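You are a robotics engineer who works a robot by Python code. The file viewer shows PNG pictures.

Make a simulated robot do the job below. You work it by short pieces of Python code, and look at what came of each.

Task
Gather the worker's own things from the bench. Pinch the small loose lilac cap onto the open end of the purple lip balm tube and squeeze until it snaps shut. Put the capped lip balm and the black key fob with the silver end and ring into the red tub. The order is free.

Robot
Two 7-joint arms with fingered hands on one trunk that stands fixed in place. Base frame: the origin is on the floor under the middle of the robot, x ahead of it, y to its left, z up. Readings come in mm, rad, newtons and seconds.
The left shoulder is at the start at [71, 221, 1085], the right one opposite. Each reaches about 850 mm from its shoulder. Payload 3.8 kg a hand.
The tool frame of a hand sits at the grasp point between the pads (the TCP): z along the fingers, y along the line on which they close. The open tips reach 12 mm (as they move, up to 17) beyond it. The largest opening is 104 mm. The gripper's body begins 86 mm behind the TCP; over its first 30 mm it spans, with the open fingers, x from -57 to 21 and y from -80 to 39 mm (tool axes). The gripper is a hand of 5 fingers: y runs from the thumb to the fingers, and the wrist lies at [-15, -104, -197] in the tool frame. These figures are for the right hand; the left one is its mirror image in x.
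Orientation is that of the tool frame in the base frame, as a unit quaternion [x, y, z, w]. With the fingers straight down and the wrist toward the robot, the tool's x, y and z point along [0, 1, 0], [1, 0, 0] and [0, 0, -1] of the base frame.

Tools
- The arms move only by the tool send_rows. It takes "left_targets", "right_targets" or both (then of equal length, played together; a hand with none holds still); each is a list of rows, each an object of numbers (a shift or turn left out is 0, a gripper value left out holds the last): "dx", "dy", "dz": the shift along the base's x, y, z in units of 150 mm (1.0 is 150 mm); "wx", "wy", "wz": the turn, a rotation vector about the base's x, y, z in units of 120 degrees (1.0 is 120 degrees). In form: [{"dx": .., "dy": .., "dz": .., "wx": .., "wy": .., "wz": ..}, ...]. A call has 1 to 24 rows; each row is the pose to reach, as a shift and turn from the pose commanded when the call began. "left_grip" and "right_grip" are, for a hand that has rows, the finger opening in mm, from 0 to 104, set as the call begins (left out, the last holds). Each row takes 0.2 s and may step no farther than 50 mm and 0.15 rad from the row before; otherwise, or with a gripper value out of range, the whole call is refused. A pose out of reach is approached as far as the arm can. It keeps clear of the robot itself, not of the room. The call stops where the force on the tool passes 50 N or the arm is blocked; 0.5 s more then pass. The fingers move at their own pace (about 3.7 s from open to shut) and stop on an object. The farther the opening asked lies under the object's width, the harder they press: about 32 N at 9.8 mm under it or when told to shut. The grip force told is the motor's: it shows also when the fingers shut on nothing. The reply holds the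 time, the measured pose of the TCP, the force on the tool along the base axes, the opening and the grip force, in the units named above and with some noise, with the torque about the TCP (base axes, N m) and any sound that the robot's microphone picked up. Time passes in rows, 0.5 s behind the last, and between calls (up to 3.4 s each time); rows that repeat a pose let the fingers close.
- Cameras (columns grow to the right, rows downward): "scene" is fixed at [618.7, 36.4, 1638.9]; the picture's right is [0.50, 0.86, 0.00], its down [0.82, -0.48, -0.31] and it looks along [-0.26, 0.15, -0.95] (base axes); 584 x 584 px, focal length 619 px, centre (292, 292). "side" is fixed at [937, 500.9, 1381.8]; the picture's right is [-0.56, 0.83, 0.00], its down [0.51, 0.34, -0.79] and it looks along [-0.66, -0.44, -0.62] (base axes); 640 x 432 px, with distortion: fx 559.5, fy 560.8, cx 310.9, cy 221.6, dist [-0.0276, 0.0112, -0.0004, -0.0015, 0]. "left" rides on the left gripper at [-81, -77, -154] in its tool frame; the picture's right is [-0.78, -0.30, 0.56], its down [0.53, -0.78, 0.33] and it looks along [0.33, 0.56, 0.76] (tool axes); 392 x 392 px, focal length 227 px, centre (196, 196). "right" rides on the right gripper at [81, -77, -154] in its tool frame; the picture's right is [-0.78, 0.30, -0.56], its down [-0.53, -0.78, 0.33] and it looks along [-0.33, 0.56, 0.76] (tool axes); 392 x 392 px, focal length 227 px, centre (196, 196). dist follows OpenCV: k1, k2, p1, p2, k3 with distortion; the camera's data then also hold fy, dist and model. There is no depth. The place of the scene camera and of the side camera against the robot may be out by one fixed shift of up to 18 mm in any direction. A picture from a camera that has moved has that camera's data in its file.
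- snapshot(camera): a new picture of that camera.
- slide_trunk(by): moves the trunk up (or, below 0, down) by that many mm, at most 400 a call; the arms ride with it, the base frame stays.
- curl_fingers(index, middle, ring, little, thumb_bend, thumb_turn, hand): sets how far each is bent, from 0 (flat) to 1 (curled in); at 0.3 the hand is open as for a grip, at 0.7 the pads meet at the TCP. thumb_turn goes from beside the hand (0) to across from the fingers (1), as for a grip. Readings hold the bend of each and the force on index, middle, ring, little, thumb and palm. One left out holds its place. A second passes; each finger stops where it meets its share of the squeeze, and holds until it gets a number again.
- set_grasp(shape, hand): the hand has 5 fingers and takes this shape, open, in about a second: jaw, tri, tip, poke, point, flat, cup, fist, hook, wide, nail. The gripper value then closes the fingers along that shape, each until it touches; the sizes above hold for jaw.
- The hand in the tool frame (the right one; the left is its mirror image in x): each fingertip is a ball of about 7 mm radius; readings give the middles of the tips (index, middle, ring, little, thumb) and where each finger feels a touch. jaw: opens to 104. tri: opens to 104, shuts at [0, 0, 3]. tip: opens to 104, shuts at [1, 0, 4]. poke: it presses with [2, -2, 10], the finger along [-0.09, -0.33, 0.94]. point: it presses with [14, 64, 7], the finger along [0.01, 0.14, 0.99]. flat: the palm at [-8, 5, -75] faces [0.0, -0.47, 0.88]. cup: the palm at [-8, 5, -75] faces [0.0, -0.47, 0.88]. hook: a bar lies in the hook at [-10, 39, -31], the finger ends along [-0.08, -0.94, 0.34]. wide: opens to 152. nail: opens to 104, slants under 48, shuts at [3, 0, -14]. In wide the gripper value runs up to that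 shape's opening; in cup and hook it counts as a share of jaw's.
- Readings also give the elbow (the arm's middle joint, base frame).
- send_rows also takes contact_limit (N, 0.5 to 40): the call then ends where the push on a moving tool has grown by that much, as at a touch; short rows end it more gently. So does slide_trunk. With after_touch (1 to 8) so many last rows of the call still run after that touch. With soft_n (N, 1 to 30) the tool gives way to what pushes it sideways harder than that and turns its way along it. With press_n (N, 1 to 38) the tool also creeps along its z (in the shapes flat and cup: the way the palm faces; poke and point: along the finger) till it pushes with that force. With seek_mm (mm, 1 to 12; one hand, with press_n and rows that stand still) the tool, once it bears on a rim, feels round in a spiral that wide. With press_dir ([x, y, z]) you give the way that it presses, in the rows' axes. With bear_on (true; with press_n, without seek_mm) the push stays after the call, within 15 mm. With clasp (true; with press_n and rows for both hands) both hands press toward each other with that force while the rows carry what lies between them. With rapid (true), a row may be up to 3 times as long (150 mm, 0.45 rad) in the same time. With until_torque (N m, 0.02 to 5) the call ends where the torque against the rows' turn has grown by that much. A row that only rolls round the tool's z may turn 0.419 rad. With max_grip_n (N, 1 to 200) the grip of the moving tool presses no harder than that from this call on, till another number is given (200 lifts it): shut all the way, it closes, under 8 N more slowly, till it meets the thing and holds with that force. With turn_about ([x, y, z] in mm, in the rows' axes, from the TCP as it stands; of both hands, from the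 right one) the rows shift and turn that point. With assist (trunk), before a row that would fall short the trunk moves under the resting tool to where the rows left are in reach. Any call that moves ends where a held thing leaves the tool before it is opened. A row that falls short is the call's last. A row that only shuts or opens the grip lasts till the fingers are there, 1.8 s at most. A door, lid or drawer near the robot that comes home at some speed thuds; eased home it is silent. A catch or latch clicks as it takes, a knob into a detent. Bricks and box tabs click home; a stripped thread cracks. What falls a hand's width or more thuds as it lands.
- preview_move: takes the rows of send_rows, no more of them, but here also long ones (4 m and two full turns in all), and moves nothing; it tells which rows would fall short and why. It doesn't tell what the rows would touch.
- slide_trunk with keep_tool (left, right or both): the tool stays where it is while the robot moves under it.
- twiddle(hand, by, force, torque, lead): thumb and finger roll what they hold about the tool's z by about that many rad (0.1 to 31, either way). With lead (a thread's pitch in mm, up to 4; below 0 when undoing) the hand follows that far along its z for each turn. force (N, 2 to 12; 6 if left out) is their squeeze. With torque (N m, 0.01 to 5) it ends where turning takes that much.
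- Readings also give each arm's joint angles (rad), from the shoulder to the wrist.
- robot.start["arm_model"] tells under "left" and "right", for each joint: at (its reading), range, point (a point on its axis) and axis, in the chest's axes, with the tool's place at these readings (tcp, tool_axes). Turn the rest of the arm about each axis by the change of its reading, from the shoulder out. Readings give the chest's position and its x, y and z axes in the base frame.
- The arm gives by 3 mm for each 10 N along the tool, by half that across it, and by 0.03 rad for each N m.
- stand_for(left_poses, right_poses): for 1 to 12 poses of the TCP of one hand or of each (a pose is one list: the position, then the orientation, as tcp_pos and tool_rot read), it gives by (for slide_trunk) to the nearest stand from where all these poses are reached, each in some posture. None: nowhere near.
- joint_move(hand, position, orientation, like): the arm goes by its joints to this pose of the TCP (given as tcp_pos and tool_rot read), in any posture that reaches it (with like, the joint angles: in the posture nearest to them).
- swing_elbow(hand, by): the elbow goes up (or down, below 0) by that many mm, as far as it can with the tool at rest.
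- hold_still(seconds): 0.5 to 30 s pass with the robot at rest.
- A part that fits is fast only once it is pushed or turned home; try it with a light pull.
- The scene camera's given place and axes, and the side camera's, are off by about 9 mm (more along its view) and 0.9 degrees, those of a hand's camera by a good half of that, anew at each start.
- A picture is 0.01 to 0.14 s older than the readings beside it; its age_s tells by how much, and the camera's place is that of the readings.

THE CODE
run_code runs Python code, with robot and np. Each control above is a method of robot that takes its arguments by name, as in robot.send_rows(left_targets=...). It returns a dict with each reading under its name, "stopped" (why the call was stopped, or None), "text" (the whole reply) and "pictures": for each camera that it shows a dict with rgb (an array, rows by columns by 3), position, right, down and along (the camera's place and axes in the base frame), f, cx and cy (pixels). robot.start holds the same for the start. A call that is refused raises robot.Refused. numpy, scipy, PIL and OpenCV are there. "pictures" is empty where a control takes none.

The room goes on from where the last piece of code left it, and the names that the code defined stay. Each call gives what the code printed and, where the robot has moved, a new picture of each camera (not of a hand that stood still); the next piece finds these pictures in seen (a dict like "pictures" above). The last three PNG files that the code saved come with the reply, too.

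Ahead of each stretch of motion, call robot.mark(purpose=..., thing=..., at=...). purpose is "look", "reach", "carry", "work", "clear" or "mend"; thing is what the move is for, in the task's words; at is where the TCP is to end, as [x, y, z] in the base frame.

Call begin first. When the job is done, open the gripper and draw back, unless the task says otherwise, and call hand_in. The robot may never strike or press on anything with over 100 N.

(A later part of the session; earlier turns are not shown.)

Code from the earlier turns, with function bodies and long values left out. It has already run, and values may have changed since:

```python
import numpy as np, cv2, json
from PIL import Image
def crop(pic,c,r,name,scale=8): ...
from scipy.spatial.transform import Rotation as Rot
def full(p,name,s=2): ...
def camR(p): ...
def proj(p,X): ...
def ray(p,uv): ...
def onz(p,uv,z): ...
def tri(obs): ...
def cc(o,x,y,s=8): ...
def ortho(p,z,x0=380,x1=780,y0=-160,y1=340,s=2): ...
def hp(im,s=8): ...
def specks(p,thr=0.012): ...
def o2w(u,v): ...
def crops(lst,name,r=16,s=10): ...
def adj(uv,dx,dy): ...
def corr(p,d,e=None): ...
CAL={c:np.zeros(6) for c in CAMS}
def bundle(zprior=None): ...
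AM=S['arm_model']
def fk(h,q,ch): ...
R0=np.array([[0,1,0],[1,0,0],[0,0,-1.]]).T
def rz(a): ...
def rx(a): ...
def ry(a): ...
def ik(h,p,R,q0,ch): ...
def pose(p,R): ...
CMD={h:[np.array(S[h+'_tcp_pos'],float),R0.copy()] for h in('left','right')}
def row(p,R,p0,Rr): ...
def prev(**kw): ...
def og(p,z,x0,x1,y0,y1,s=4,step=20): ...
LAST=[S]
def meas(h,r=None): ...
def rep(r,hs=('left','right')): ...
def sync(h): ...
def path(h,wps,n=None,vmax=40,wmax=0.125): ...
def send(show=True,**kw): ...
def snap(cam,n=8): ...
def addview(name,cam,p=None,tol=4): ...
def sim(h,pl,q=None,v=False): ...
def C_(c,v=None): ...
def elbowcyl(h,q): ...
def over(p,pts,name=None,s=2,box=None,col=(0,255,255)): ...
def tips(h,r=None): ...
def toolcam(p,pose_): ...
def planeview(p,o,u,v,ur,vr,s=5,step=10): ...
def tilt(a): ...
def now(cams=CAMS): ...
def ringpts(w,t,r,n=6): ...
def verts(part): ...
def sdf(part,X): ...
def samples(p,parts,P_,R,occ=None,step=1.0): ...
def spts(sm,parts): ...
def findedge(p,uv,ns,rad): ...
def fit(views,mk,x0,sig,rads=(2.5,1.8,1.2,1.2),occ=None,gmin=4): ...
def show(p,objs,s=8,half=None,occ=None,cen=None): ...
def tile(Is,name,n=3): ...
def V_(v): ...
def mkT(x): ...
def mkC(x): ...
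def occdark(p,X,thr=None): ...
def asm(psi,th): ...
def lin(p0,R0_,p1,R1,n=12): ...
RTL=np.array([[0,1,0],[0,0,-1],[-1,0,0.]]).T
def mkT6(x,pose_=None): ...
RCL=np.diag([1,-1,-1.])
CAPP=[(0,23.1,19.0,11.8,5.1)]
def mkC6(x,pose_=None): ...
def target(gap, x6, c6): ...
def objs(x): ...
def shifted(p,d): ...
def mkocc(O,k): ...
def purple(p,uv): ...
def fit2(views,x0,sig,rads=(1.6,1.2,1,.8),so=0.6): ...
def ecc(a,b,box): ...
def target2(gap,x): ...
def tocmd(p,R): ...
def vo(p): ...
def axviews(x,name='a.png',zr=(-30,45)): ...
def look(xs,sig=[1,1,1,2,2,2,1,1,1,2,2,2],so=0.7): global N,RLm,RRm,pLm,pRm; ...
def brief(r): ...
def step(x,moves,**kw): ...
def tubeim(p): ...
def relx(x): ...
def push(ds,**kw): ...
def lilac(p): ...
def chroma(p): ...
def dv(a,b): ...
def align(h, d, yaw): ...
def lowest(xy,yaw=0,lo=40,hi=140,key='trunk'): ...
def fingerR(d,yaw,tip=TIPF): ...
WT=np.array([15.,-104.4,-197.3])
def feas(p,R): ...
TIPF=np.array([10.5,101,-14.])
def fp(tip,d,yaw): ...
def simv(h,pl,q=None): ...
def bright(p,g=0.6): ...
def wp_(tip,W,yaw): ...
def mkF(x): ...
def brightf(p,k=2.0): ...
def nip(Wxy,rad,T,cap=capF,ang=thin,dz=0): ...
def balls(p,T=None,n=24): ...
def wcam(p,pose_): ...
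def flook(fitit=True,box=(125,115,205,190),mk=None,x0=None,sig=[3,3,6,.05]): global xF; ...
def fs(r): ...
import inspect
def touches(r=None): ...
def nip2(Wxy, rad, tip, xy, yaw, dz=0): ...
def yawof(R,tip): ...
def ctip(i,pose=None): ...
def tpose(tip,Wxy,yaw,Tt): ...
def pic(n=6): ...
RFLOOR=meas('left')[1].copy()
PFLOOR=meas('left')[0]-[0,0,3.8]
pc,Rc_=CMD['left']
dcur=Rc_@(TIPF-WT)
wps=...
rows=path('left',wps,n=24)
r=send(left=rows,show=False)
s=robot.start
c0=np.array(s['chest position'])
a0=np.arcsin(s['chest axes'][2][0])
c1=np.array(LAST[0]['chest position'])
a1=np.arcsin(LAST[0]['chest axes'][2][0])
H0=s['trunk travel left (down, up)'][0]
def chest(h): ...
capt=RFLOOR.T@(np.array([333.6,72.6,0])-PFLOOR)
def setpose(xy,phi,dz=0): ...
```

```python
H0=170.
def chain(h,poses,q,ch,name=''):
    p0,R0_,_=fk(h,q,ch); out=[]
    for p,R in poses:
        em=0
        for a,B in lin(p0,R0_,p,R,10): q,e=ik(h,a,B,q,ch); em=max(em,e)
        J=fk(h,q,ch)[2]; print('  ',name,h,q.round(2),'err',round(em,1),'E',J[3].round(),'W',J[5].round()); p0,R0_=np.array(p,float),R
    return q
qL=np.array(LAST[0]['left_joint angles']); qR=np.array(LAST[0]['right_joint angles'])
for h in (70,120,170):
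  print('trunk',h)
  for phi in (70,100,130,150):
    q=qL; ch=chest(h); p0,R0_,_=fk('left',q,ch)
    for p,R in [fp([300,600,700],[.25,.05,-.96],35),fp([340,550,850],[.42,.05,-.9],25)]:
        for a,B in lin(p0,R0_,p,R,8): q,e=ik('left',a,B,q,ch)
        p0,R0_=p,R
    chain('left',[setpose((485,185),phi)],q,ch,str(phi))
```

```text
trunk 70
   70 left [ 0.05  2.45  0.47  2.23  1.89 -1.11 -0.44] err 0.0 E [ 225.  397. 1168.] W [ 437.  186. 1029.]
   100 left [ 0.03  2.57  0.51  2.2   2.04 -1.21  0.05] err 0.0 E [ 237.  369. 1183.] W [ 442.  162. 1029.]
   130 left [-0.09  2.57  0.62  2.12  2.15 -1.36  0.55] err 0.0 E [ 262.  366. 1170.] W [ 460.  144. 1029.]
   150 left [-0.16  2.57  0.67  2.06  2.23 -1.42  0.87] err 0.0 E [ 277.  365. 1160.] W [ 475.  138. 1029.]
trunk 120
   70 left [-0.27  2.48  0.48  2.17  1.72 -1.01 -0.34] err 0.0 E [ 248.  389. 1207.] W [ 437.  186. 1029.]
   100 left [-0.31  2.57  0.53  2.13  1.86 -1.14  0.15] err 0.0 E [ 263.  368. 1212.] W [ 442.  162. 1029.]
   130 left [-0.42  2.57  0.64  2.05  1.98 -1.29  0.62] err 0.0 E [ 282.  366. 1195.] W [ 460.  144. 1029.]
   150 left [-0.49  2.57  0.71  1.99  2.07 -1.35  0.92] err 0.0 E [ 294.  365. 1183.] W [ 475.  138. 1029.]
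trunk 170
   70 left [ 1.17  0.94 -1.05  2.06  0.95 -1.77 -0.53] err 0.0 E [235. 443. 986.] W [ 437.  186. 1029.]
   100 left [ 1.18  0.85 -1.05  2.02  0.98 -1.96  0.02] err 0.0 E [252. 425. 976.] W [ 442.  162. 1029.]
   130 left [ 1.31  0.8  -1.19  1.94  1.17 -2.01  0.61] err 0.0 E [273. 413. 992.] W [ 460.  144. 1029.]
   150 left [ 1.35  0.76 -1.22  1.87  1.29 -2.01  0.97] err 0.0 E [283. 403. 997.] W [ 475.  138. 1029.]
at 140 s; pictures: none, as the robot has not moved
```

```python
def asm2(psi,th,roll=0):
    RR=rz(psi)@rx(th)@R0; a=RR[:,0]; G=Rot.from_rotvec(a*np.radians(roll)).as_matrix()
    return G@rz(psi)@rx(th-90)@R0,G@RR,a
for h in (120,170):
  print('trunk',h); ch=chest(h)
  for phi in (50,):
    q=qL; p0,R0_,_=fk('left',q,ch)
    q=np.array([1.17,0.94,-1.05,2.06,0.95,-1.77,-0.53])
    q=chain('left',[setpose((485,185),phi),([485,185,770],rz(phi-46)@R0)],q,ch,'set/regrasp')
  qr=chain('right',[([547,170,763],rz(15)@R0)],qR,ch,'tube')
  for psi,th,roll in ((0,45,0),(0,45,-20),(10,50,-20)):
    RL,RR,a=asm2(psi,th,roll); PRt=np.array([530,90,830])
    chain('right',[(PRt,RR)],qr,ch,f'asm{psi,th,roll}'); chain('left',[(PRt+a*65,RL)],q,ch,'asm')
  chain('left',[([470,330,770],tilt(-15)@rz(-52)@R0)],q,ch,'tub')
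  chain('left',[([530,120,765],rz(-60)@R0)],q,ch,'squeeze')
  chain('right',[([530,100,765],rz(30)@R0)],qr,ch,'lay')
```

```text
trunk 120
   set/regrasp left [ 1.32  1.02 -0.93  2.16  1.1  -1.79 -0.86] err 0.0 E [251. 459. 944.] W [ 440.  203. 1029.]
   set/regrasp left [ 0.86  1.01 -0.7   2.37  0.6  -1.55  1.06] err 0.0 E [204. 459. 887.] W [380. 193. 967.]
   tube right [ 1.63  0.01 -1.48  1.46  0.71 -1.38  1.22] err 0.0 E [ 379. -193.  950.] W [450. 128. 960.]
   asm(0, 45, 0) right [ 1.3   0.6  -1.17  2.06  0.62 -1.    1.68] err 0.0 E [ 316. -363.  890.] W [426. -60. 959.]
   asm left [ 0.68  1.03 -0.26  2.19  1.25 -1.01  1.  ] err 0.0 E [179. 468. 884.] W [ 426.  286. 1005.]
   asm(0, 45, -20) right [ 1.27  0.55 -1.33  2.16  0.03 -1.2   2.04] err 0.0 E [ 315. -348.  875.] W [364. -26. 925.]
   asm left [ 0.62  1.09 -0.27  2.12  1.55 -0.77  0.46] err 0.0 E [166. 477. 894.] W [437. 311. 980.]
   asm(10, 50, -20) right [ 1.17  0.64 -1.22  2.14  0.14 -0.89  1.92] err 0.0 E [ 292. -372.  864.] W [388. -61. 915.]
   asm left [ 0.64  1.15 -0.29  2.28  1.17 -0.81  0.9 ] err 0.0 E [163. 485. 910.] W [403. 277. 999.]
   tub left [ 1.05  1.76 -1.09  2.    2.49 -0.62 -1.26] err 0.0 E [  86.  513. 1052.] W [388. 459. 934.]
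   squeeze left [ 1.05  0.85 -0.75  1.94  1.28 -1.23 -0.25] err 0.0 E [251. 428. 882.] W [491. 218. 962.]
   lay right [ 1.62  0.32 -1.47  1.77  0.8  -1.24  0.98] err 0.0 E [ 372. -286.  949.] W [447.  35. 962.]
trunk 170
   set/regrasp left [ 1.18  0.99 -1.06  2.05  0.98 -1.63 -0.89] err 0.0 E [228. 452. 994.] W [ 440.  203. 1029.]
   set/regrasp left [ 0.7   0.95 -0.78  2.21  0.46 -1.4   1.04] err 0.0 E [175. 448. 930.] W [380. 193. 967.]
   tube right [ 1.45 -0.03 -1.55  1.3   0.64 -1.23  1.19] err 0.0 E [ 345. -182.  990.] W [450. 128. 960.]
   asm(0, 45, 0) right [ 1.15  0.58 -1.25  1.9   0.54 -0.83  1.66] err 0.0 E [ 285. -357.  938.] W [426. -60. 959.]
   asm left [ 0.59  1.01 -0.43  2.07  1.21 -0.84  0.91] err 0.0 E [155. 463. 940.] W [ 426.  286. 1005.]
   asm(0, 45, -20) right [ 1.07  0.53 -1.35  2.   -0.1  -1.04  2.08] err 0.0 E [ 275. -343.  914.] W [364. -26. 925.]
   asm left [ 0.57  1.05 -0.45  1.98  1.58 -0.66  0.29] err 0.0 E [150. 468. 946.] W [437. 311. 980.]
   asm(10, 50, -20) right [ 0.97  0.6  -1.23  1.96  0.01 -0.73  1.94] err 0.0 E [ 254. -362.  905.] W [388. -61. 915.]
   asm left [ 0.58  1.12 -0.5   2.15  1.09 -0.65  0.84] err 0.0 E [144. 478. 963.] W [403. 277. 999.]
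   tub left [ 0.56  1.58 -0.8   1.84  2.47 -0.57 -1.34] err 0.0 E [  96.  514. 1075.] W [388. 459. 934.]
   squeeze left [ 0.95  0.81 -0.87  1.78  1.26 -1.09 -0.36] err 0.0 E [230. 417. 936.] W [491. 218. 962.]
   lay right [ 1.46  0.29 -1.56  1.62  0.74 -1.09  0.96] err 0.0 E [ 343. -276.  993.] W [447.  35. 962.]
at 140 s; pictures: none, as the robot has not moved
```

```python
robot.mark(purpose="mend",thing="lilac cap",at=[float(v) for v in setpose((485,185),55)[0]])
r=robot.slide_trunk(by=170); T=fs(r); sync('left'); sync('right'); print(r['text'])
```

```text
142.9 None bend [0.0, 0.07, 0.94] F [2.0, 2.2, 0.0] [-12.9  97.6 -25.4  11.2  96.9 -10.8] r [266.7 274.4] d 28.2 [[-6.6, 94.7, -28.0], [4.7, 90.1, -25.0], None, None, None] None [204.7, 611.0, 610.6]
t: 142.9
left_tcp_pos: [204.7, 611.0, 610.6]
left_tool_rot: [0.864, 0.305, -0.067, -0.396]
left_contact_force: [-0.9, -0.5, 0.3]
left_ft_torque: [-0.01, -0.01, 0.0]
left_grip_width: 145.2
left_gripper_force: 2.1
left_shape: fingers
left_bend: [0.0, 0.07, 0.94, 0.96, 0.3, 0.97]
left_finger forces: [2.0, 2.2, 0.0, 0.0, 0.0, 0.0]
left_fingertips: [[-12.9, 97.6, -25.4], [11.2, 96.9, -10.8], [24.5, -7.4, -53.7], [37.2, -8.2, -61.9], [0.3, -59.1, 2.0]]
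left_touch: [[-6.6, 94.7, -28.0], [4.7, 90.1, -25.0], -, -, -]
left_joint angles: [0.342, 1.742, -1.196, 1.721, 1.22, -0.536, -0.579]
left_elbow: [80.5, 512.5, 1108.5]
right_tcp_pos: [491.2, 20.6, 1049.3]
right_tool_rot: [0.381, 0.922, 0.026, -0.068]
right_contact_force: [1.6, 0.6, -1.4]
right_ft_torque: [0.02, 0.02, 0.01]
right_grip_width: 35.5
right_gripper_force: 0.1
right_shape: tri
right_bend: [0.57, 0.57, 0.95, 0.96, 0.56, 1.0]
right_finger forces: [0.0, 0.0, 0.0, 0.1, 0.0, 0.1]
right_fingertips: [[9.0, 23.4, 3.9], [-8.8, 23.5, 4.8], [-24.9, -7.8, -55.4], [-35.6, -8.0, -62.1], [0.5, -24.6, 3.1]]
right_joint angles: [1.517, 0.394, -0.78, 1.808, 1.272, -1.644, 0.456]
right_elbow: [340.9, -311.9, 1032.5]
trunk travel left (down, up): [-170.0, 286.0]
chest position: [34.5, 1.2, 1094.8]
chest axes: [[0.9768, -0.0001, -0.2142], [0.0, 1.0, -0.0002], [0.2142, 0.0002, 0.9768]]
at 143 s; pictures: scene, right, left, side
```

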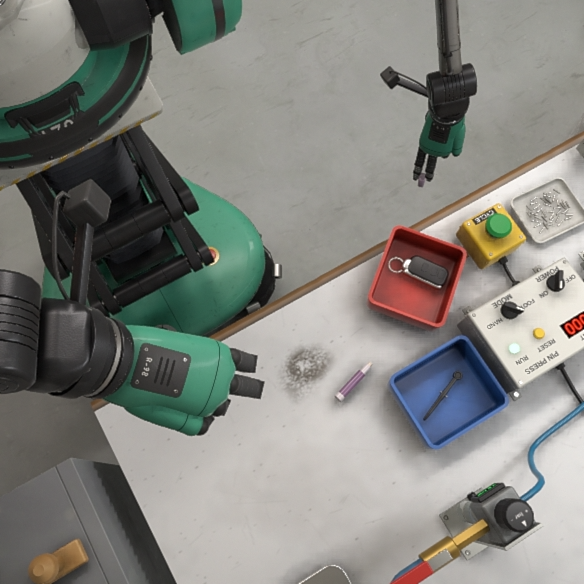

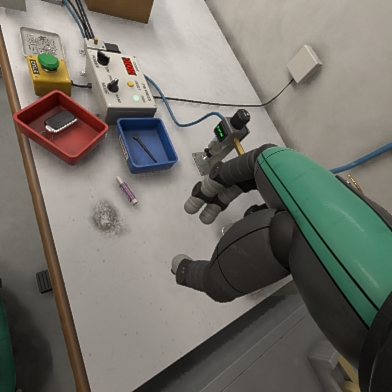

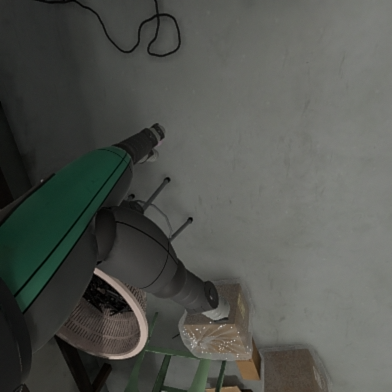

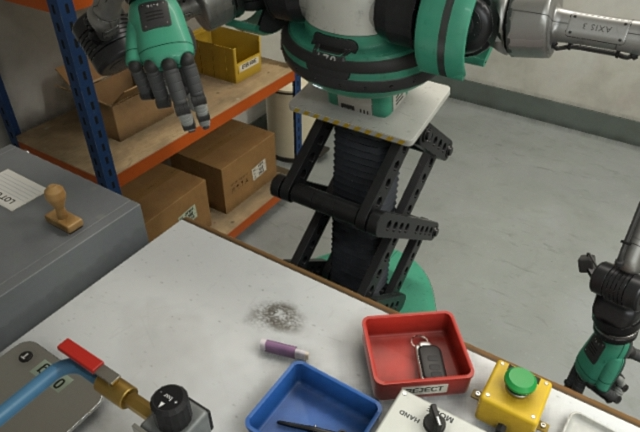

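```python
PS,RS=setpose((482,180),55)
print(yawof(RS,TIPF),RS@(TIPF-WT)/275)
wps=[fp([290,510,790],[.22,-.03,-.96],62),fp([370,390,870],[.3,-.12,-.94],75),setpose((478,200),55,75),(PS+[0,0,14],RS)]
rows=path('left',wps,n=23); print(prev(left=rows)); q1=simv('left',rows)
```

```text
98.80799069125392 [ 0.227 -0.047 -0.974]
every row is in reach
left fingertips at the last pose, as now bent (base frame): [[472.0, 180.0, 781.0], [499.0, 187.0, 778.0], [493.0, 227.0, 883.0], [502.0, 220.0, 893.0], [482.0, 306.0, 879.0]]
[ 0.36  1.87 -1.2   1.83  1.28 -0.51 -0.61] 0.0 E [  76.  509. 1147.] W [234. 545. 860.] tip [266. 555. 587.] cam [154. 505. 798.]
[ 0.43  2.11 -1.21  2.    1.48 -0.49 -0.8 ] 0.0 E [  57.  487. 1211.] W [228. 541. 935.] tip [270. 546. 663.] cam [149. 503. 871.]
[ 0.57  2.3  -1.21  2.12  1.7  -0.55 -1.02] 0.0 E [  24.  459. 1252.] W [ 227.  532. 1003.] tip [278. 531. 733.] cam [148. 497. 937.]
[ 0.69  2.42 -1.16  2.2   1.84 -0.65 -1.17] 0.0 E [  -8.  436. 1270.] W [ 228.  519. 1056.] tip [289. 511. 787.] cam [151. 487. 987.]
[ 0.77  2.48 -1.04  2.27  1.93 -0.74 -1.24] 0.0 E [ -27.  423. 1276.] W [ 243.  488. 1099.] tip [314. 471. 833.] cam [ 165.  464. 1027.]
[ 0.76  2.44 -0.83  2.33  1.96 -0.8  -1.17] 0.0 E [ -18.  427. 1276.] W [ 276.  440. 1128.] tip [356. 411. 866.] cam [ 199.  423. 1053.]
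[ 0.58  2.35 -0.55  2.35  1.88 -0.82 -1.  ] 0.0 E [  27.  440. 1277.] W [ 316.  385. 1129.] tip [395. 355. 867.] cam [ 238.  379. 1053.]
[ 0.19  2.35 -0.12  2.29  1.84 -0.82 -0.83] 0.0 E [ 107.  432. 1289.] W [ 369.  318. 1124.] tip [441. 293. 859.] cam [ 290.  324. 1049.]
[-0.12  2.5   0.18  2.17  1.88 -0.79 -0.76] 0.0 E [ 178.  393. 1301.] W [ 413.  256. 1115.] tip [480. 237. 849.] cam [ 335.  273. 1042.]
[-0.28  2.57  0.34  2.11  1.84 -0.82 -0.73] 0.0 E [ 217.  373. 1293.] W [ 432.  212. 1102.] tip [494. 199. 835.] cam [ 355.  240. 1031.]
[-0.46  2.57  0.41  2.09  1.66 -0.81 -0.56] 0.0 E [ 252.  371. 1265.] W [ 435.  196. 1054.] tip [498. 183. 787.] cam [358. 224. 983.]
[-0.51  2.57  0.43  2.08  1.62 -0.8  -0.53] 0.0 E [ 260.  371. 1258.] W [ 436.  194. 1043.] tip [498. 181. 775.] cam [358. 222. 971.]
at 143 s; pictures: scene, side
```

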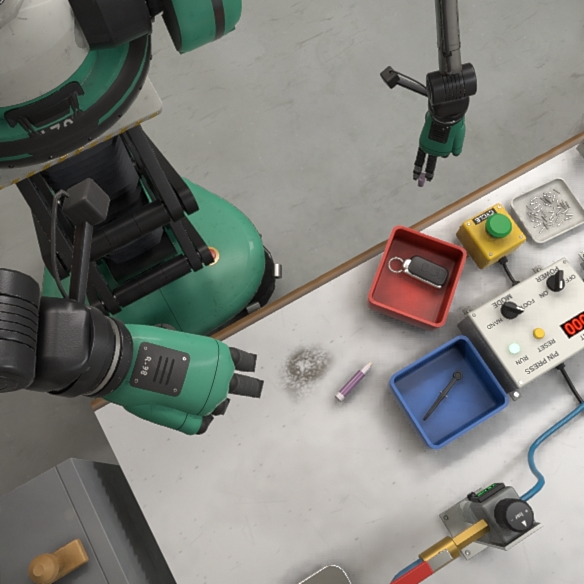

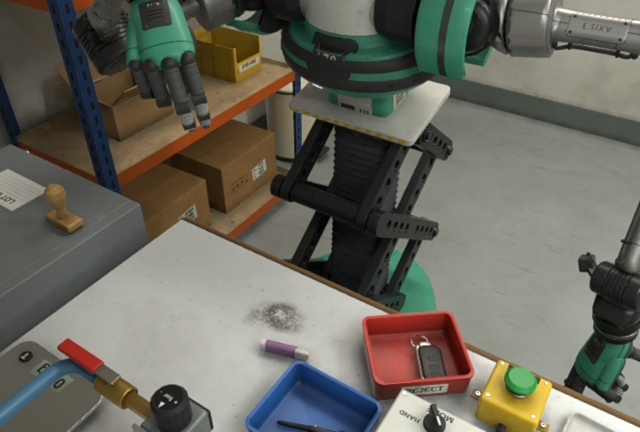

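```python
r=send(left=rows,show=False); T=fs(r); print(r['left_joint angles'],r['left_elbow'])
```

```text
left err [-0.854  1.31   0.7  ] [-0.127 -0.036 -0.117]
148.4 None bend [0.0, 0.07, 0.94] F [2.2, 2.2, 0.0] [-12.9  97.6 -25.4  11.2  96.9 -10.8] r [266.7 274.4] d 28.2 [[-7.4, 93.0, -27.8], [5.0, 90.4, -25.9], None, None, None] None [485.0, 263.7, 836.6]
[-0.661, 2.349, 0.641, 2.073, 1.477, -1.023, -0.553] [252.3, 416.0, 1209.8]
at 148 s; pictures: scene, left, side
```

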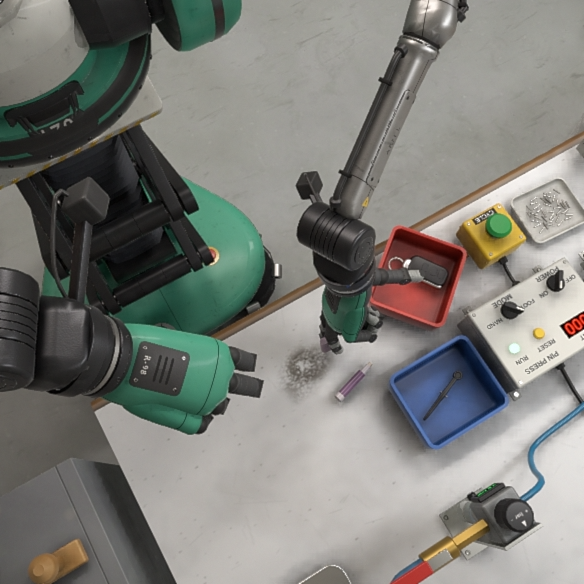

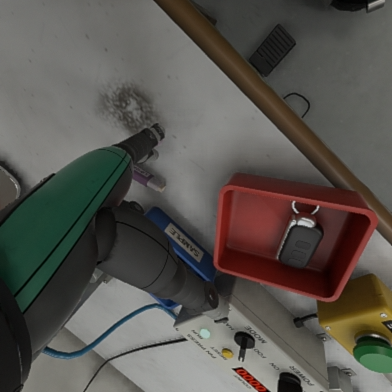

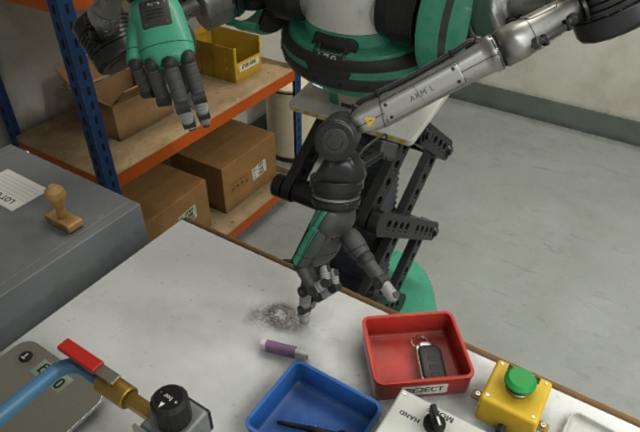

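```python
N=now(['scene','side','right']); pm,Rm=meas('left'); Pc=pm+Rm@capt; print(Pc,touches())
def mkW(x): return CAPP,np.array(x[:3]),Rot.from_rotvec(np.radians(x[3:6])).as_matrix()@rz(99)
x0=np.r_[Pc,0,0,0]
Is=[]
for c in ('scene','side','right'):
    u=proj(N[c],Pc+[0,0,10])[0].astype(int); box=(u[0]-24,u[1]-24,u[0]+24,u[1]+24)
    Is.append(over(N[c],[],None,10,box))
for c in ('scene','side','right'):
    u=proj(N[c],Pc+[0,0,10])[0].astype(int); box=(u[0]-24,u[1]-24,u[0]+24,u[1]+24); parts,P_,R=mkW(x0)
    Is.append(over(N[c],np.vstack([verts(CAPP[0])@R.T+P_,tips('left')[:2]]),None,10,box))
tile(Is,'a.png',3)
```

```text
[481.024 181.159 765.081] [[475.348 181.021 786.126]
 [487.572 182.004 789.833]]
at 148 s; pictures: a.png
```

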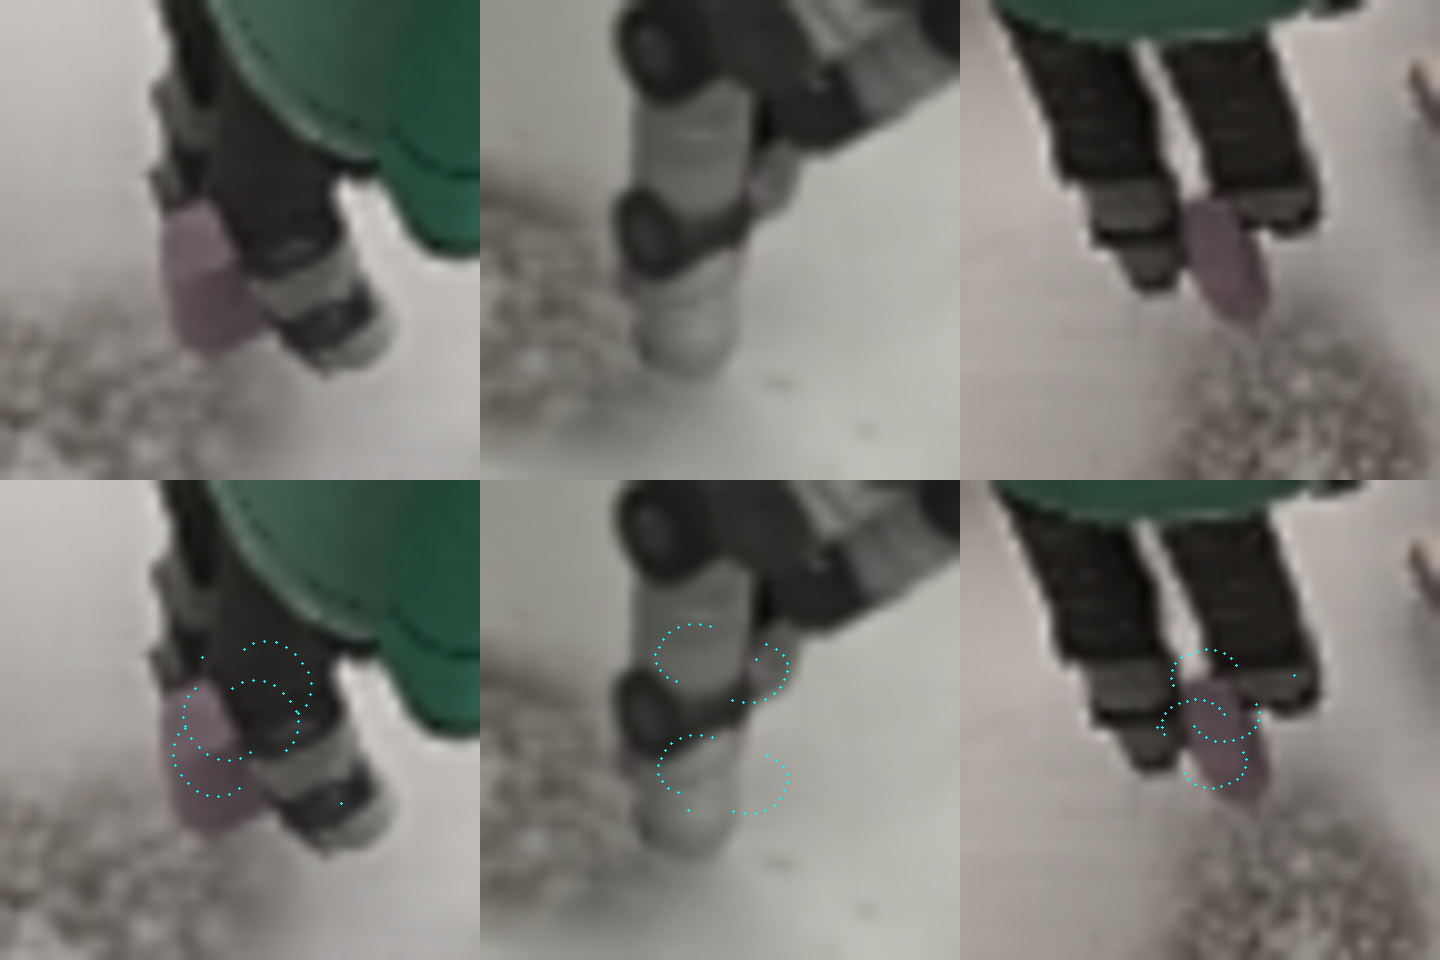

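```python
N={c:corr(snap(c,12),CAL[c]) for c in ('scene','right','side')}
xW=np.array([485.5,177.5,765.5,0,-13,0.])
occW=lambda p,X:purple(p,proj(p,0.75*X+0.25*(mkW(xW)[1]+mkW(xW)[2][:,2]*11.5)))[0]<0.07
for it in range(2):
    xW,sd=fit([N['scene'],N['right']],mkW,xW,[3,3,1.5,10,10,10],rads=(2,1.5,1.2,1),occ=occW); print(xW,sd)
Is=[]
for c in ('scene','side','right'):
    u=proj(N[c],Pc+[0,0,10])[0].astype(int); box=(u[0]-18,u[1]-18,u[0]+18,u[1]+18); parts,P_,R=mkW(xW)
    Is.append(over(N[c],np.vstack([verts(CAPP[0])@R.T+P_,tips('left')[:2]]),None,14,box))
tile(Is,'a.png',3); print(R,(touches()-P_)@R,(tips('left')[:2]-P_)@R)
```

```text
fit [(29, 0.24), (36, 0.41)]
[486.277 178.068 762.553   2.072 -14.537  -9.624] [0.214 0.271 0.639 1.131 0.919 2.824]
fit [(30, 0.28), (36, 0.35)]
[486.333 178.099 762.082   2.08  -14.401 -10.865] [0.185 0.265 0.586 1.099 0.859 2.372]
[[ 0.031 -0.968 -0.251]
 [ 0.999  0.035 -0.012]
 [ 0.02  -0.25   0.968]] [[ 3.072  4.72  25.993]
 [ 4.509 -8.    26.506]] [[  2.252  10.371  21.036]
 [  9.543 -15.02   11.207]]
at 148 s; pictures: a.png
```

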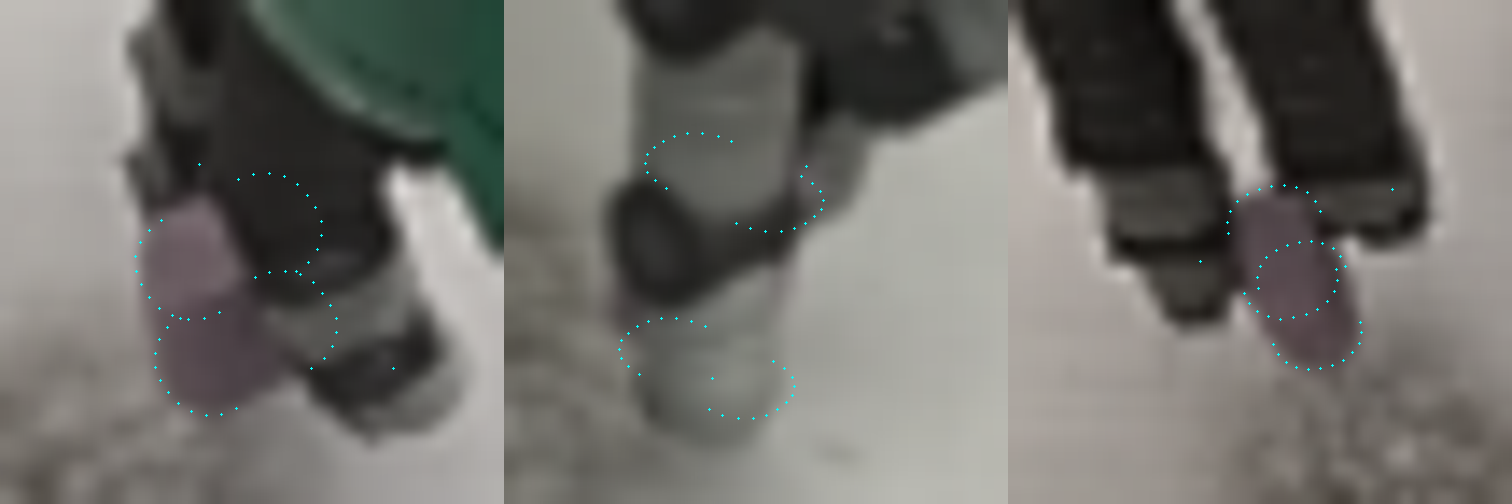

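```python
G=Rot.from_rotvec(np.radians([-1.5,12.5,0])).as_matrix(); Pm=np.array([486.3,178.1,763.5]); p0,R0c=CMD['left']
p1=Pm+G@(p0-Pm); R1=G@R0c
rows=lin(p0,R0c,p1+[0,0,-9],R1,4)
print(prev(left=rows))
r=send(left=rows,show=False); T=fs(r)
p0,R0c=CMD['left']
r=send(left=[(p0+[0,0,-z],R0c) for z in np.arange(1,7.1,1.0)],show=False,contact_limit=1.0); T=fs(r); print(touches(),tips('left')[:2],r['left_contact_force'])
def zoomcap(Pz,cams=('scene','side','right'),n=6,h=20,name='a.png'):
    global N
    N={c:corr(snap(c,n),CAL[c]) for c in cams}; Is=[]
    for c in cams:
        u=proj(N[c],Pz)[0].astype(int); Is.append(over(N[c],[],None,int(500/(2*h)),(u[0]-h,u[1]-h,u[0]+h,u[1]+h)))
    tile(Is,name,len(Is))
zoomcap(np.array([486,178,762.]))
```

```text
every row is in reach
left fingertips at the last pose, as now bent (base frame): [[475.0, 181.0, 775.0], [501.0, 188.0, 766.0], [518.0, 230.0, 869.0], [529.0, 223.0, 876.0], [507.0, 309.0, 865.0]]
left err [-0.093  1.358  1.833] [ 0.055 -0.107 -0.066]
149.7 None bend [0.0, 0.07, 0.94] F [2.1, 2.1, 0.0] [-12.9  97.6 -25.4  11.2  96.9 -10.8] r [266.7 274.4] d 28.2 [[-7.8, 93.7, -28.3], [4.6, 90.2, -26.2], None, None, None] None [501.2, 265.6, 824.9]
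left err [0.107 1.558 1.933] [ 0.147 -0.264  0.003]
151.4 None bend [0.0, 0.07, 0.94] F [2.0, 2.2, 0.1] [-12.9  97.6 -25.4  11.2  96.9 -10.8] r [266.7 274.4] d 28.2 [[-7.1, 94.4, -27.9], [4.9, 90.5, -25.7], None, None, None] None [501.4, 265.8, 818.0]
[[481.75  180.957 771.57 ]
 [494.246 183.211 773.25 ]] [[476.121 181.376 767.296]
 [502.085 187.818 758.418]] [0.2, -0.7, 0.8]
at 151 s; pictures: scene, left, side, a.png
```

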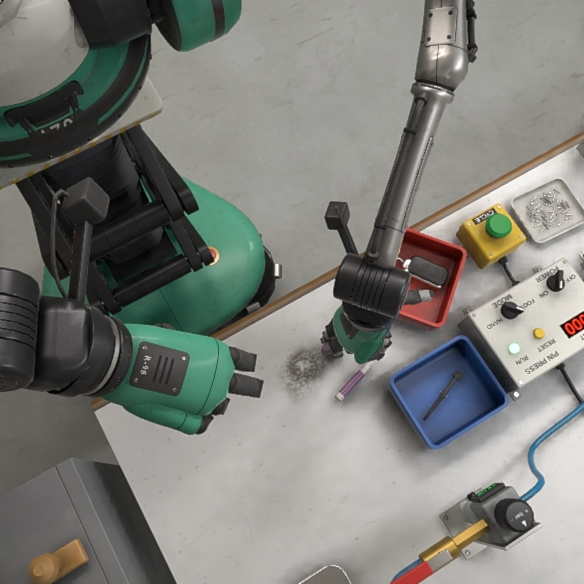

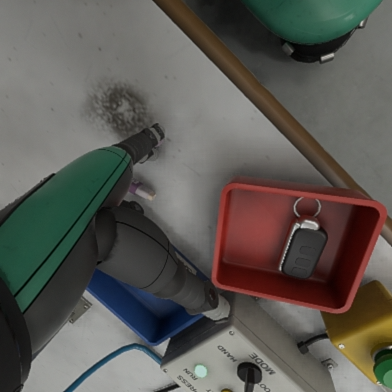

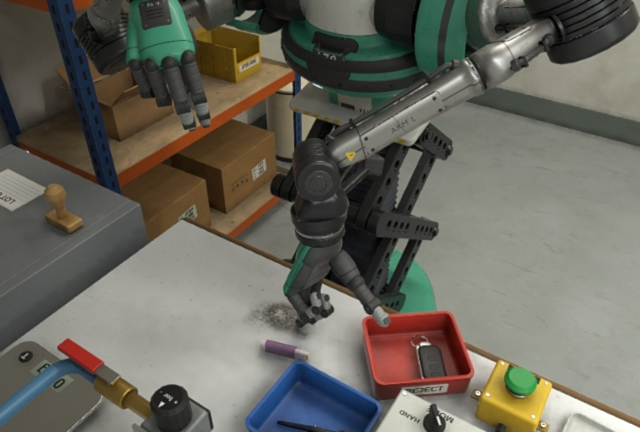

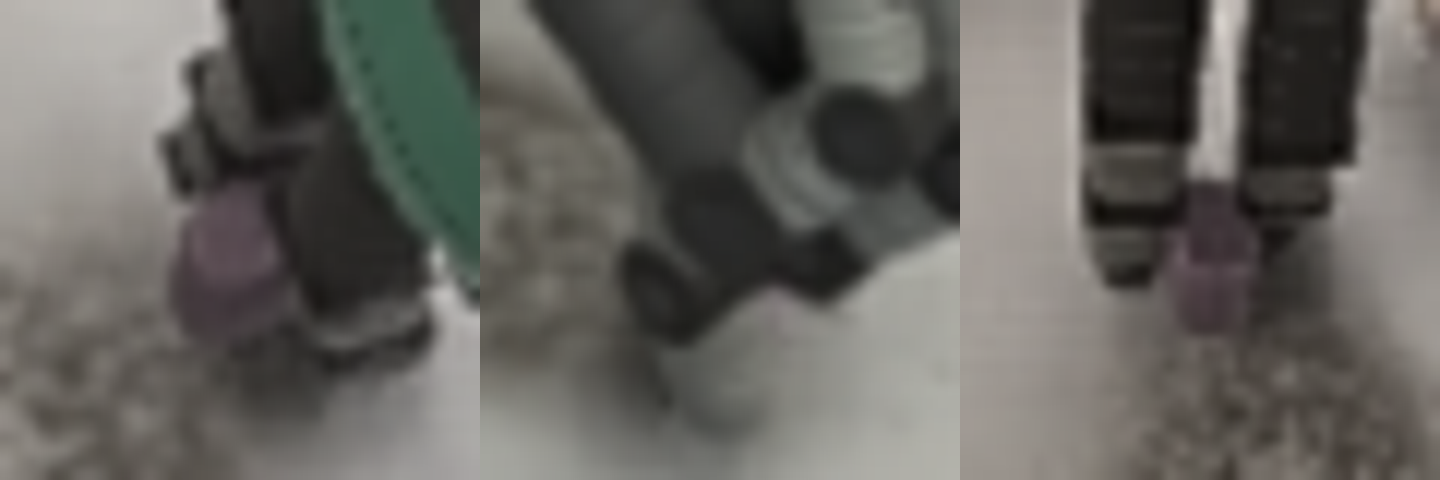

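```python
r=robot.curl_fingers(index=0.0,middle=0.19,hand='left'); T=fs(r)
for i in range(4):
    if r['left_bend'][1]>=0.14 and max(r['left_finger forces'][:2])<0.25: break
    r=robot.hold_still(seconds=1.0); T=fs(r)
zoomcap(np.array([486,178,762.]))
```

```text
152.7 None bend [0.0, 0.06, 0.94] F [1.4, 1.4, 0.0] [-11.9 102.2 -32.8   9.9  98.3 -11. ] r [265.5 275.4] d 31.1 [[-7.5, 96.8, -30.9], [4.6, 92.0, -28.5], None, None, None] [0.09, 0.06, 0.06] [501.3, 265.8, 818.0]
153.7 None bend [0.0, 0.06, 0.94] F [1.7, 1.8, 0.0] [-13.  101.7 -29.9   9.9  98.3 -11. ] r [267.  275.4] d 29.9 [[-7.8, 96.0, -31.2], [3.4, 91.5, -27.6], None, None, None] [0.03, -0.13, 0.04] [501.3, 265.8, 818.0]
154.8 None bend [0.0, 0.06, 0.94] F [2.4, 2.5, 0.0] [-11.9 100.7 -30.1   9.6  97.  -12.3] r [266.  273.5] d 28.2 [[-6.5, 96.4, -30.4], [3.8, 91.5, -27.9], None, None, None] [0.11, -0.09, -0.09] [501.3, 265.8, 818.0]
155.9 None bend [0.0, 0.06, 0.94] F [1.9, 1.9, 0.1] [-13.2 100.6 -30.1   9.6  97.  -12.3] r [266.  273.5] d 29.1 [[-6.9, 96.6, -31.1], [3.9, 92.1, -28.7], None, None, None] [-0.09, 0.0, -0.04] [501.3, 265.8, 818.0]
157.0 None bend [0.0, 0.06, 0.94] F [1.8, 1.8, 0.0] [-12.6 100.  -30.6  11.6  97.6 -12.2] r [265.2 274. ] d 30.5 [[-6.8, 96.4, -30.9], [4.0, 92.3, -26.9], None, None, None] [-0.03, 0.3, 0.05] [501.3, 265.8, 818.0]
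at 157 s; pictures: scene, left, side, a.png
```

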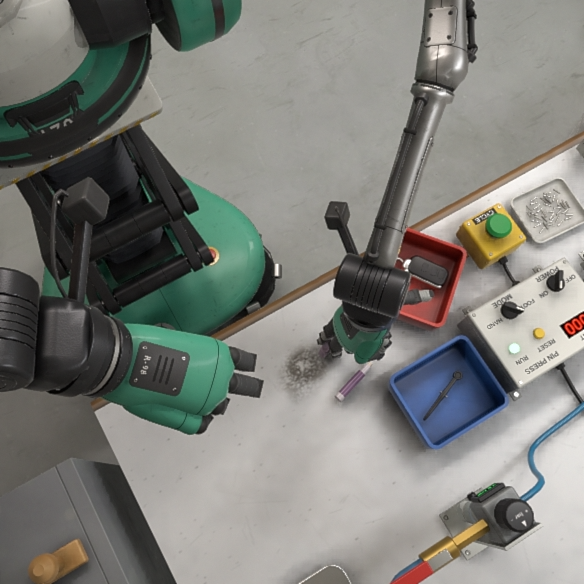

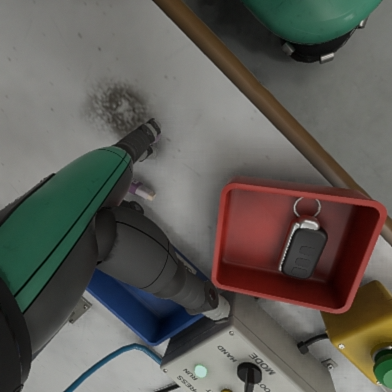

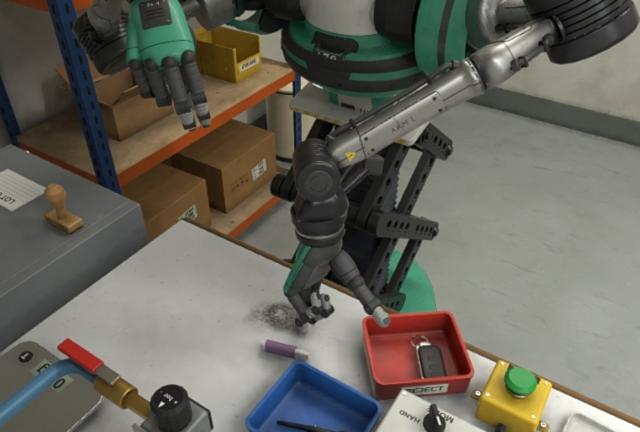

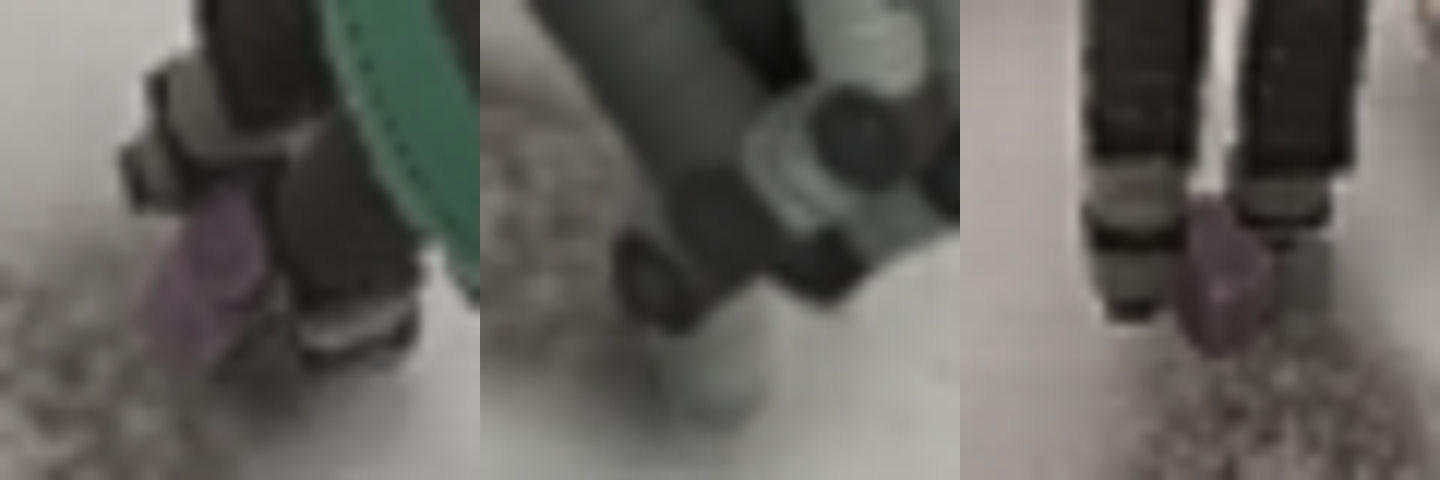

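```python
r=send(left=[tuple(CMD['left'])]*3,show=False,max_grip_n=1); T=fs(r)
zoomcap(np.array([486,178,762.]))
```

```text
left err [0.007 1.558 1.933] [ 0.155 -0.158  0.046]
158.2 None bend [0.0, 0.06, 0.94] F [1.3, 1.2, 0.1] [-12.6 101.  -30.2  11.6  97.6 -12.2] r [266.2 274. ] d 30.4 [[-7.6, 96.4, -30.8], [4.3, 91.7, -28.4], None, None, None] [0.0, 0.0, -0.24] [501.3, 265.8, 818.0]
at 158 s; pictures: scene, side, a.png
```

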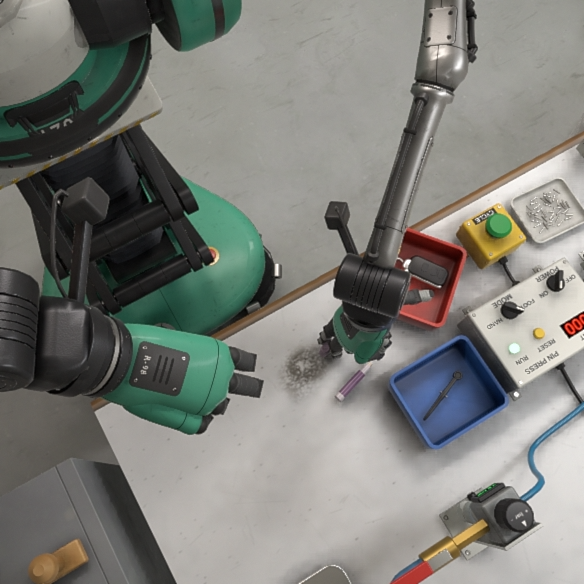

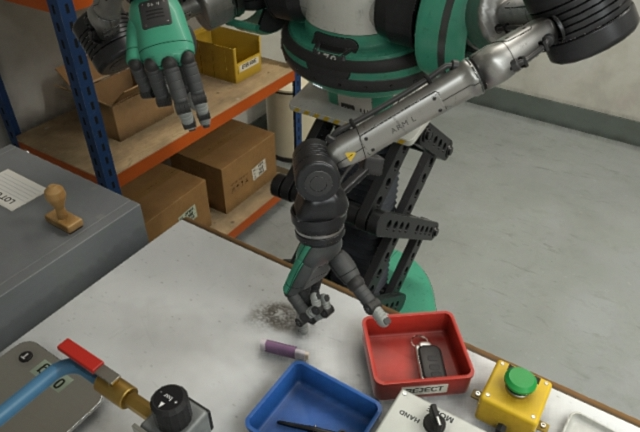

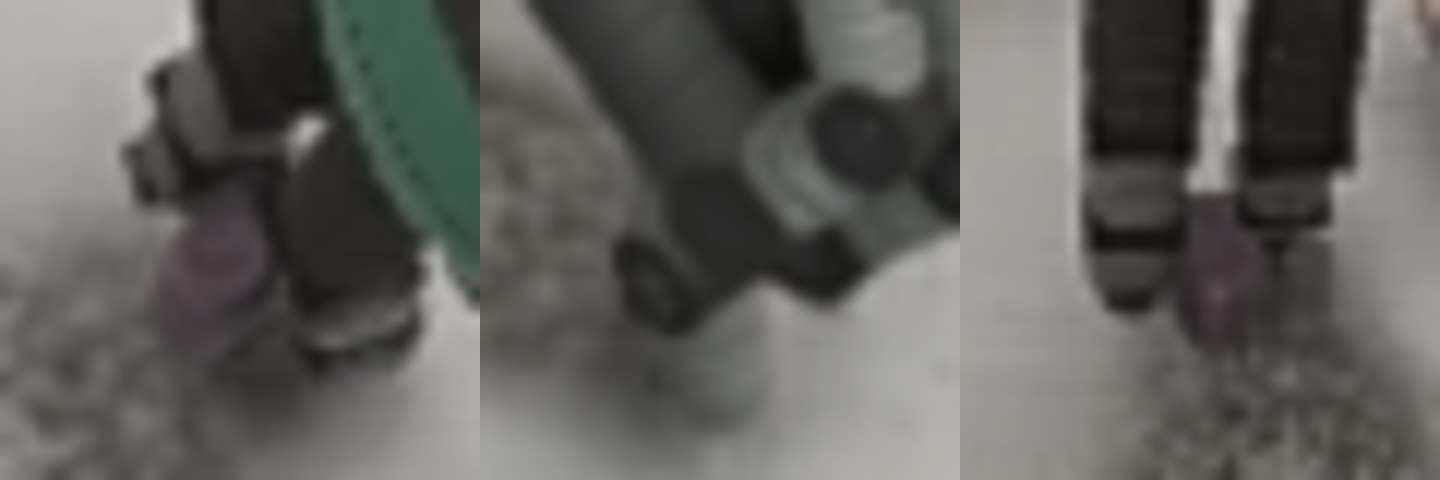

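```python
r=send(left=[tuple(CMD['left'])],show=False,max_grip_n=10); T=fs(r)
r=robot.curl_fingers(middle=0.22,hand='left'); T=fs(r)
zoomcap(np.array([486,178,762.]))
```

```text
left err [0.007 1.558 1.933] [ 0.155 -0.158  0.046]
159.0 None bend [0.0, 0.06, 0.94] F [1.9, 1.9, 0.0] [-12.5  98.1 -26.4  11.6  98.  -10.9] r [266.4 275.2] d 28.7 [[-6.4, 95.5, -28.4], [4.7, 90.5, -25.9], None, None, None] [0.19, 0.12, -0.02] [501.3, 265.8, 818.0]
160.4 None bend [0.0, 0.14, 0.94] F [0.1, 0.1, 0.1] [-12.5  98.1 -26.4  10.5  85.2  -1.7] r [266.4 272.4] d 36.1 None [-0.02, -0.04, 0.14] [501.3, 265.9, 818.0]
at 160 s; pictures: scene, side, a.png
```

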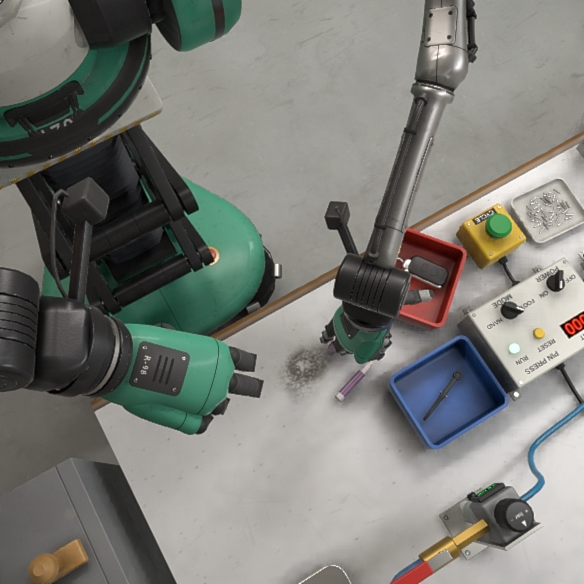

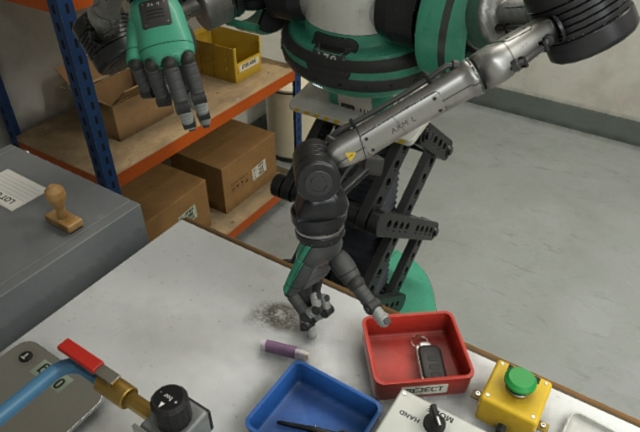

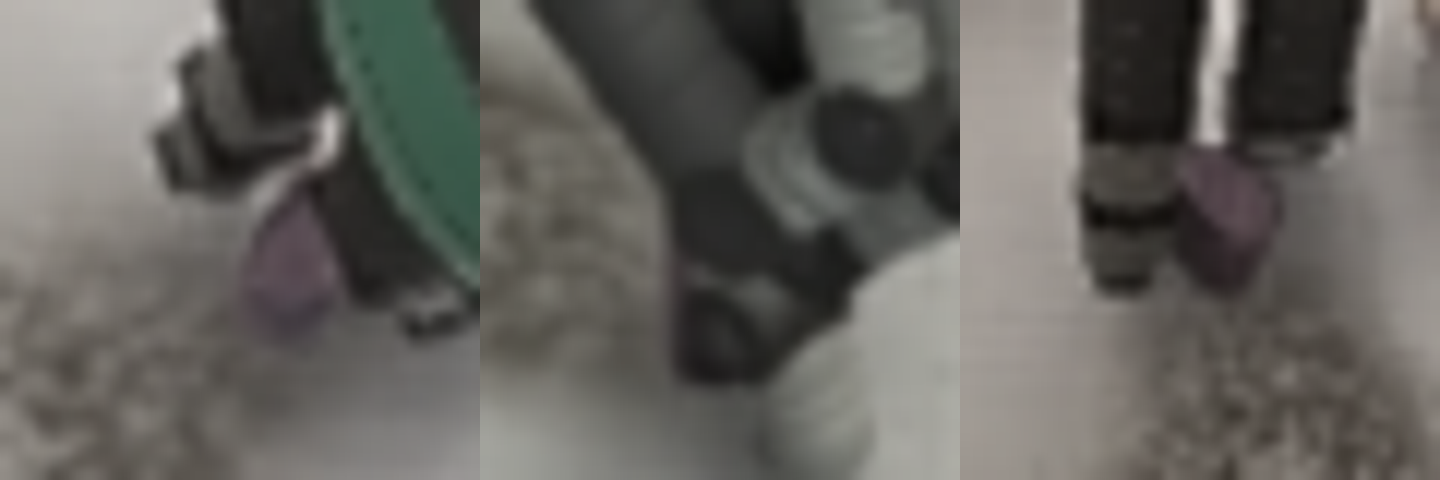

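```python
p0,R0c=CMD['left']
rows=[(p0+[0,0,z],R0c) for z in (4,12,24,36,42)]
print(prev(left=rows))
r=send(left=rows,show=False); T=fs(r)
r=robot.set_grasp(shape='tri',hand='left'); T=fs(r); print(r['left_joint angles'],r['left_elbow'])
N={c:corr(snap(c,12),CAL[c]) for c in ('scene','right','side','left')}
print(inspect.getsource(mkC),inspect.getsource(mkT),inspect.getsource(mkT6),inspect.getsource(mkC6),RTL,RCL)
for c in N: print(c,lilac(N[c]))
```

```text
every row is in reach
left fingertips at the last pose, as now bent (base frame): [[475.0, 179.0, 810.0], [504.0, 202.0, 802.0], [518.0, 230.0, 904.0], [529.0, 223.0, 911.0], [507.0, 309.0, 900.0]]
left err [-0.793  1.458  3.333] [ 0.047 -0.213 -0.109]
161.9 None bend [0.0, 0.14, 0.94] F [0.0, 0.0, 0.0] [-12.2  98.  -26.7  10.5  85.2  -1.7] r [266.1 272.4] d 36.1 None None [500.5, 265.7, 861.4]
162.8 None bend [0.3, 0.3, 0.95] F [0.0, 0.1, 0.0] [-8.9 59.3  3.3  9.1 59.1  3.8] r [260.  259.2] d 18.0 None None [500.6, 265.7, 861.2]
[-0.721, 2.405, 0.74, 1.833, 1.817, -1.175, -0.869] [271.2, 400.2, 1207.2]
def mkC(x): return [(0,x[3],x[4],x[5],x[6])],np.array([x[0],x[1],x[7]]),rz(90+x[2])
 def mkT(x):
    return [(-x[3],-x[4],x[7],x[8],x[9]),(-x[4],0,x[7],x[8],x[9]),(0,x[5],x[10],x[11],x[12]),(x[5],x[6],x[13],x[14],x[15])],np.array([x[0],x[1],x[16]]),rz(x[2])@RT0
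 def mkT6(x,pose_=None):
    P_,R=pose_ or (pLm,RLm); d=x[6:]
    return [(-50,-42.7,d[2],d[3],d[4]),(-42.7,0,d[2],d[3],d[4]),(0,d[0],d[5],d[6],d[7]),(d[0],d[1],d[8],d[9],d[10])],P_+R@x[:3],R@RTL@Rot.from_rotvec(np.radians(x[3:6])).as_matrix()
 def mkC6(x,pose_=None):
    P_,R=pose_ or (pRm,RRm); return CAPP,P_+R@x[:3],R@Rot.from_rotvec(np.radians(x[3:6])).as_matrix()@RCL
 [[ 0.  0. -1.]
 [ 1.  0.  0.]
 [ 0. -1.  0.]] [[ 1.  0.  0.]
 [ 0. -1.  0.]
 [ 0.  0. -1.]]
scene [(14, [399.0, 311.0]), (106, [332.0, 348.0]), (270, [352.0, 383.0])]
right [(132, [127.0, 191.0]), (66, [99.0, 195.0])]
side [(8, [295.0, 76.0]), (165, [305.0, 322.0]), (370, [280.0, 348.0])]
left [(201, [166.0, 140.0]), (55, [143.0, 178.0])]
at 163 s; pictures: scene, left, side
```

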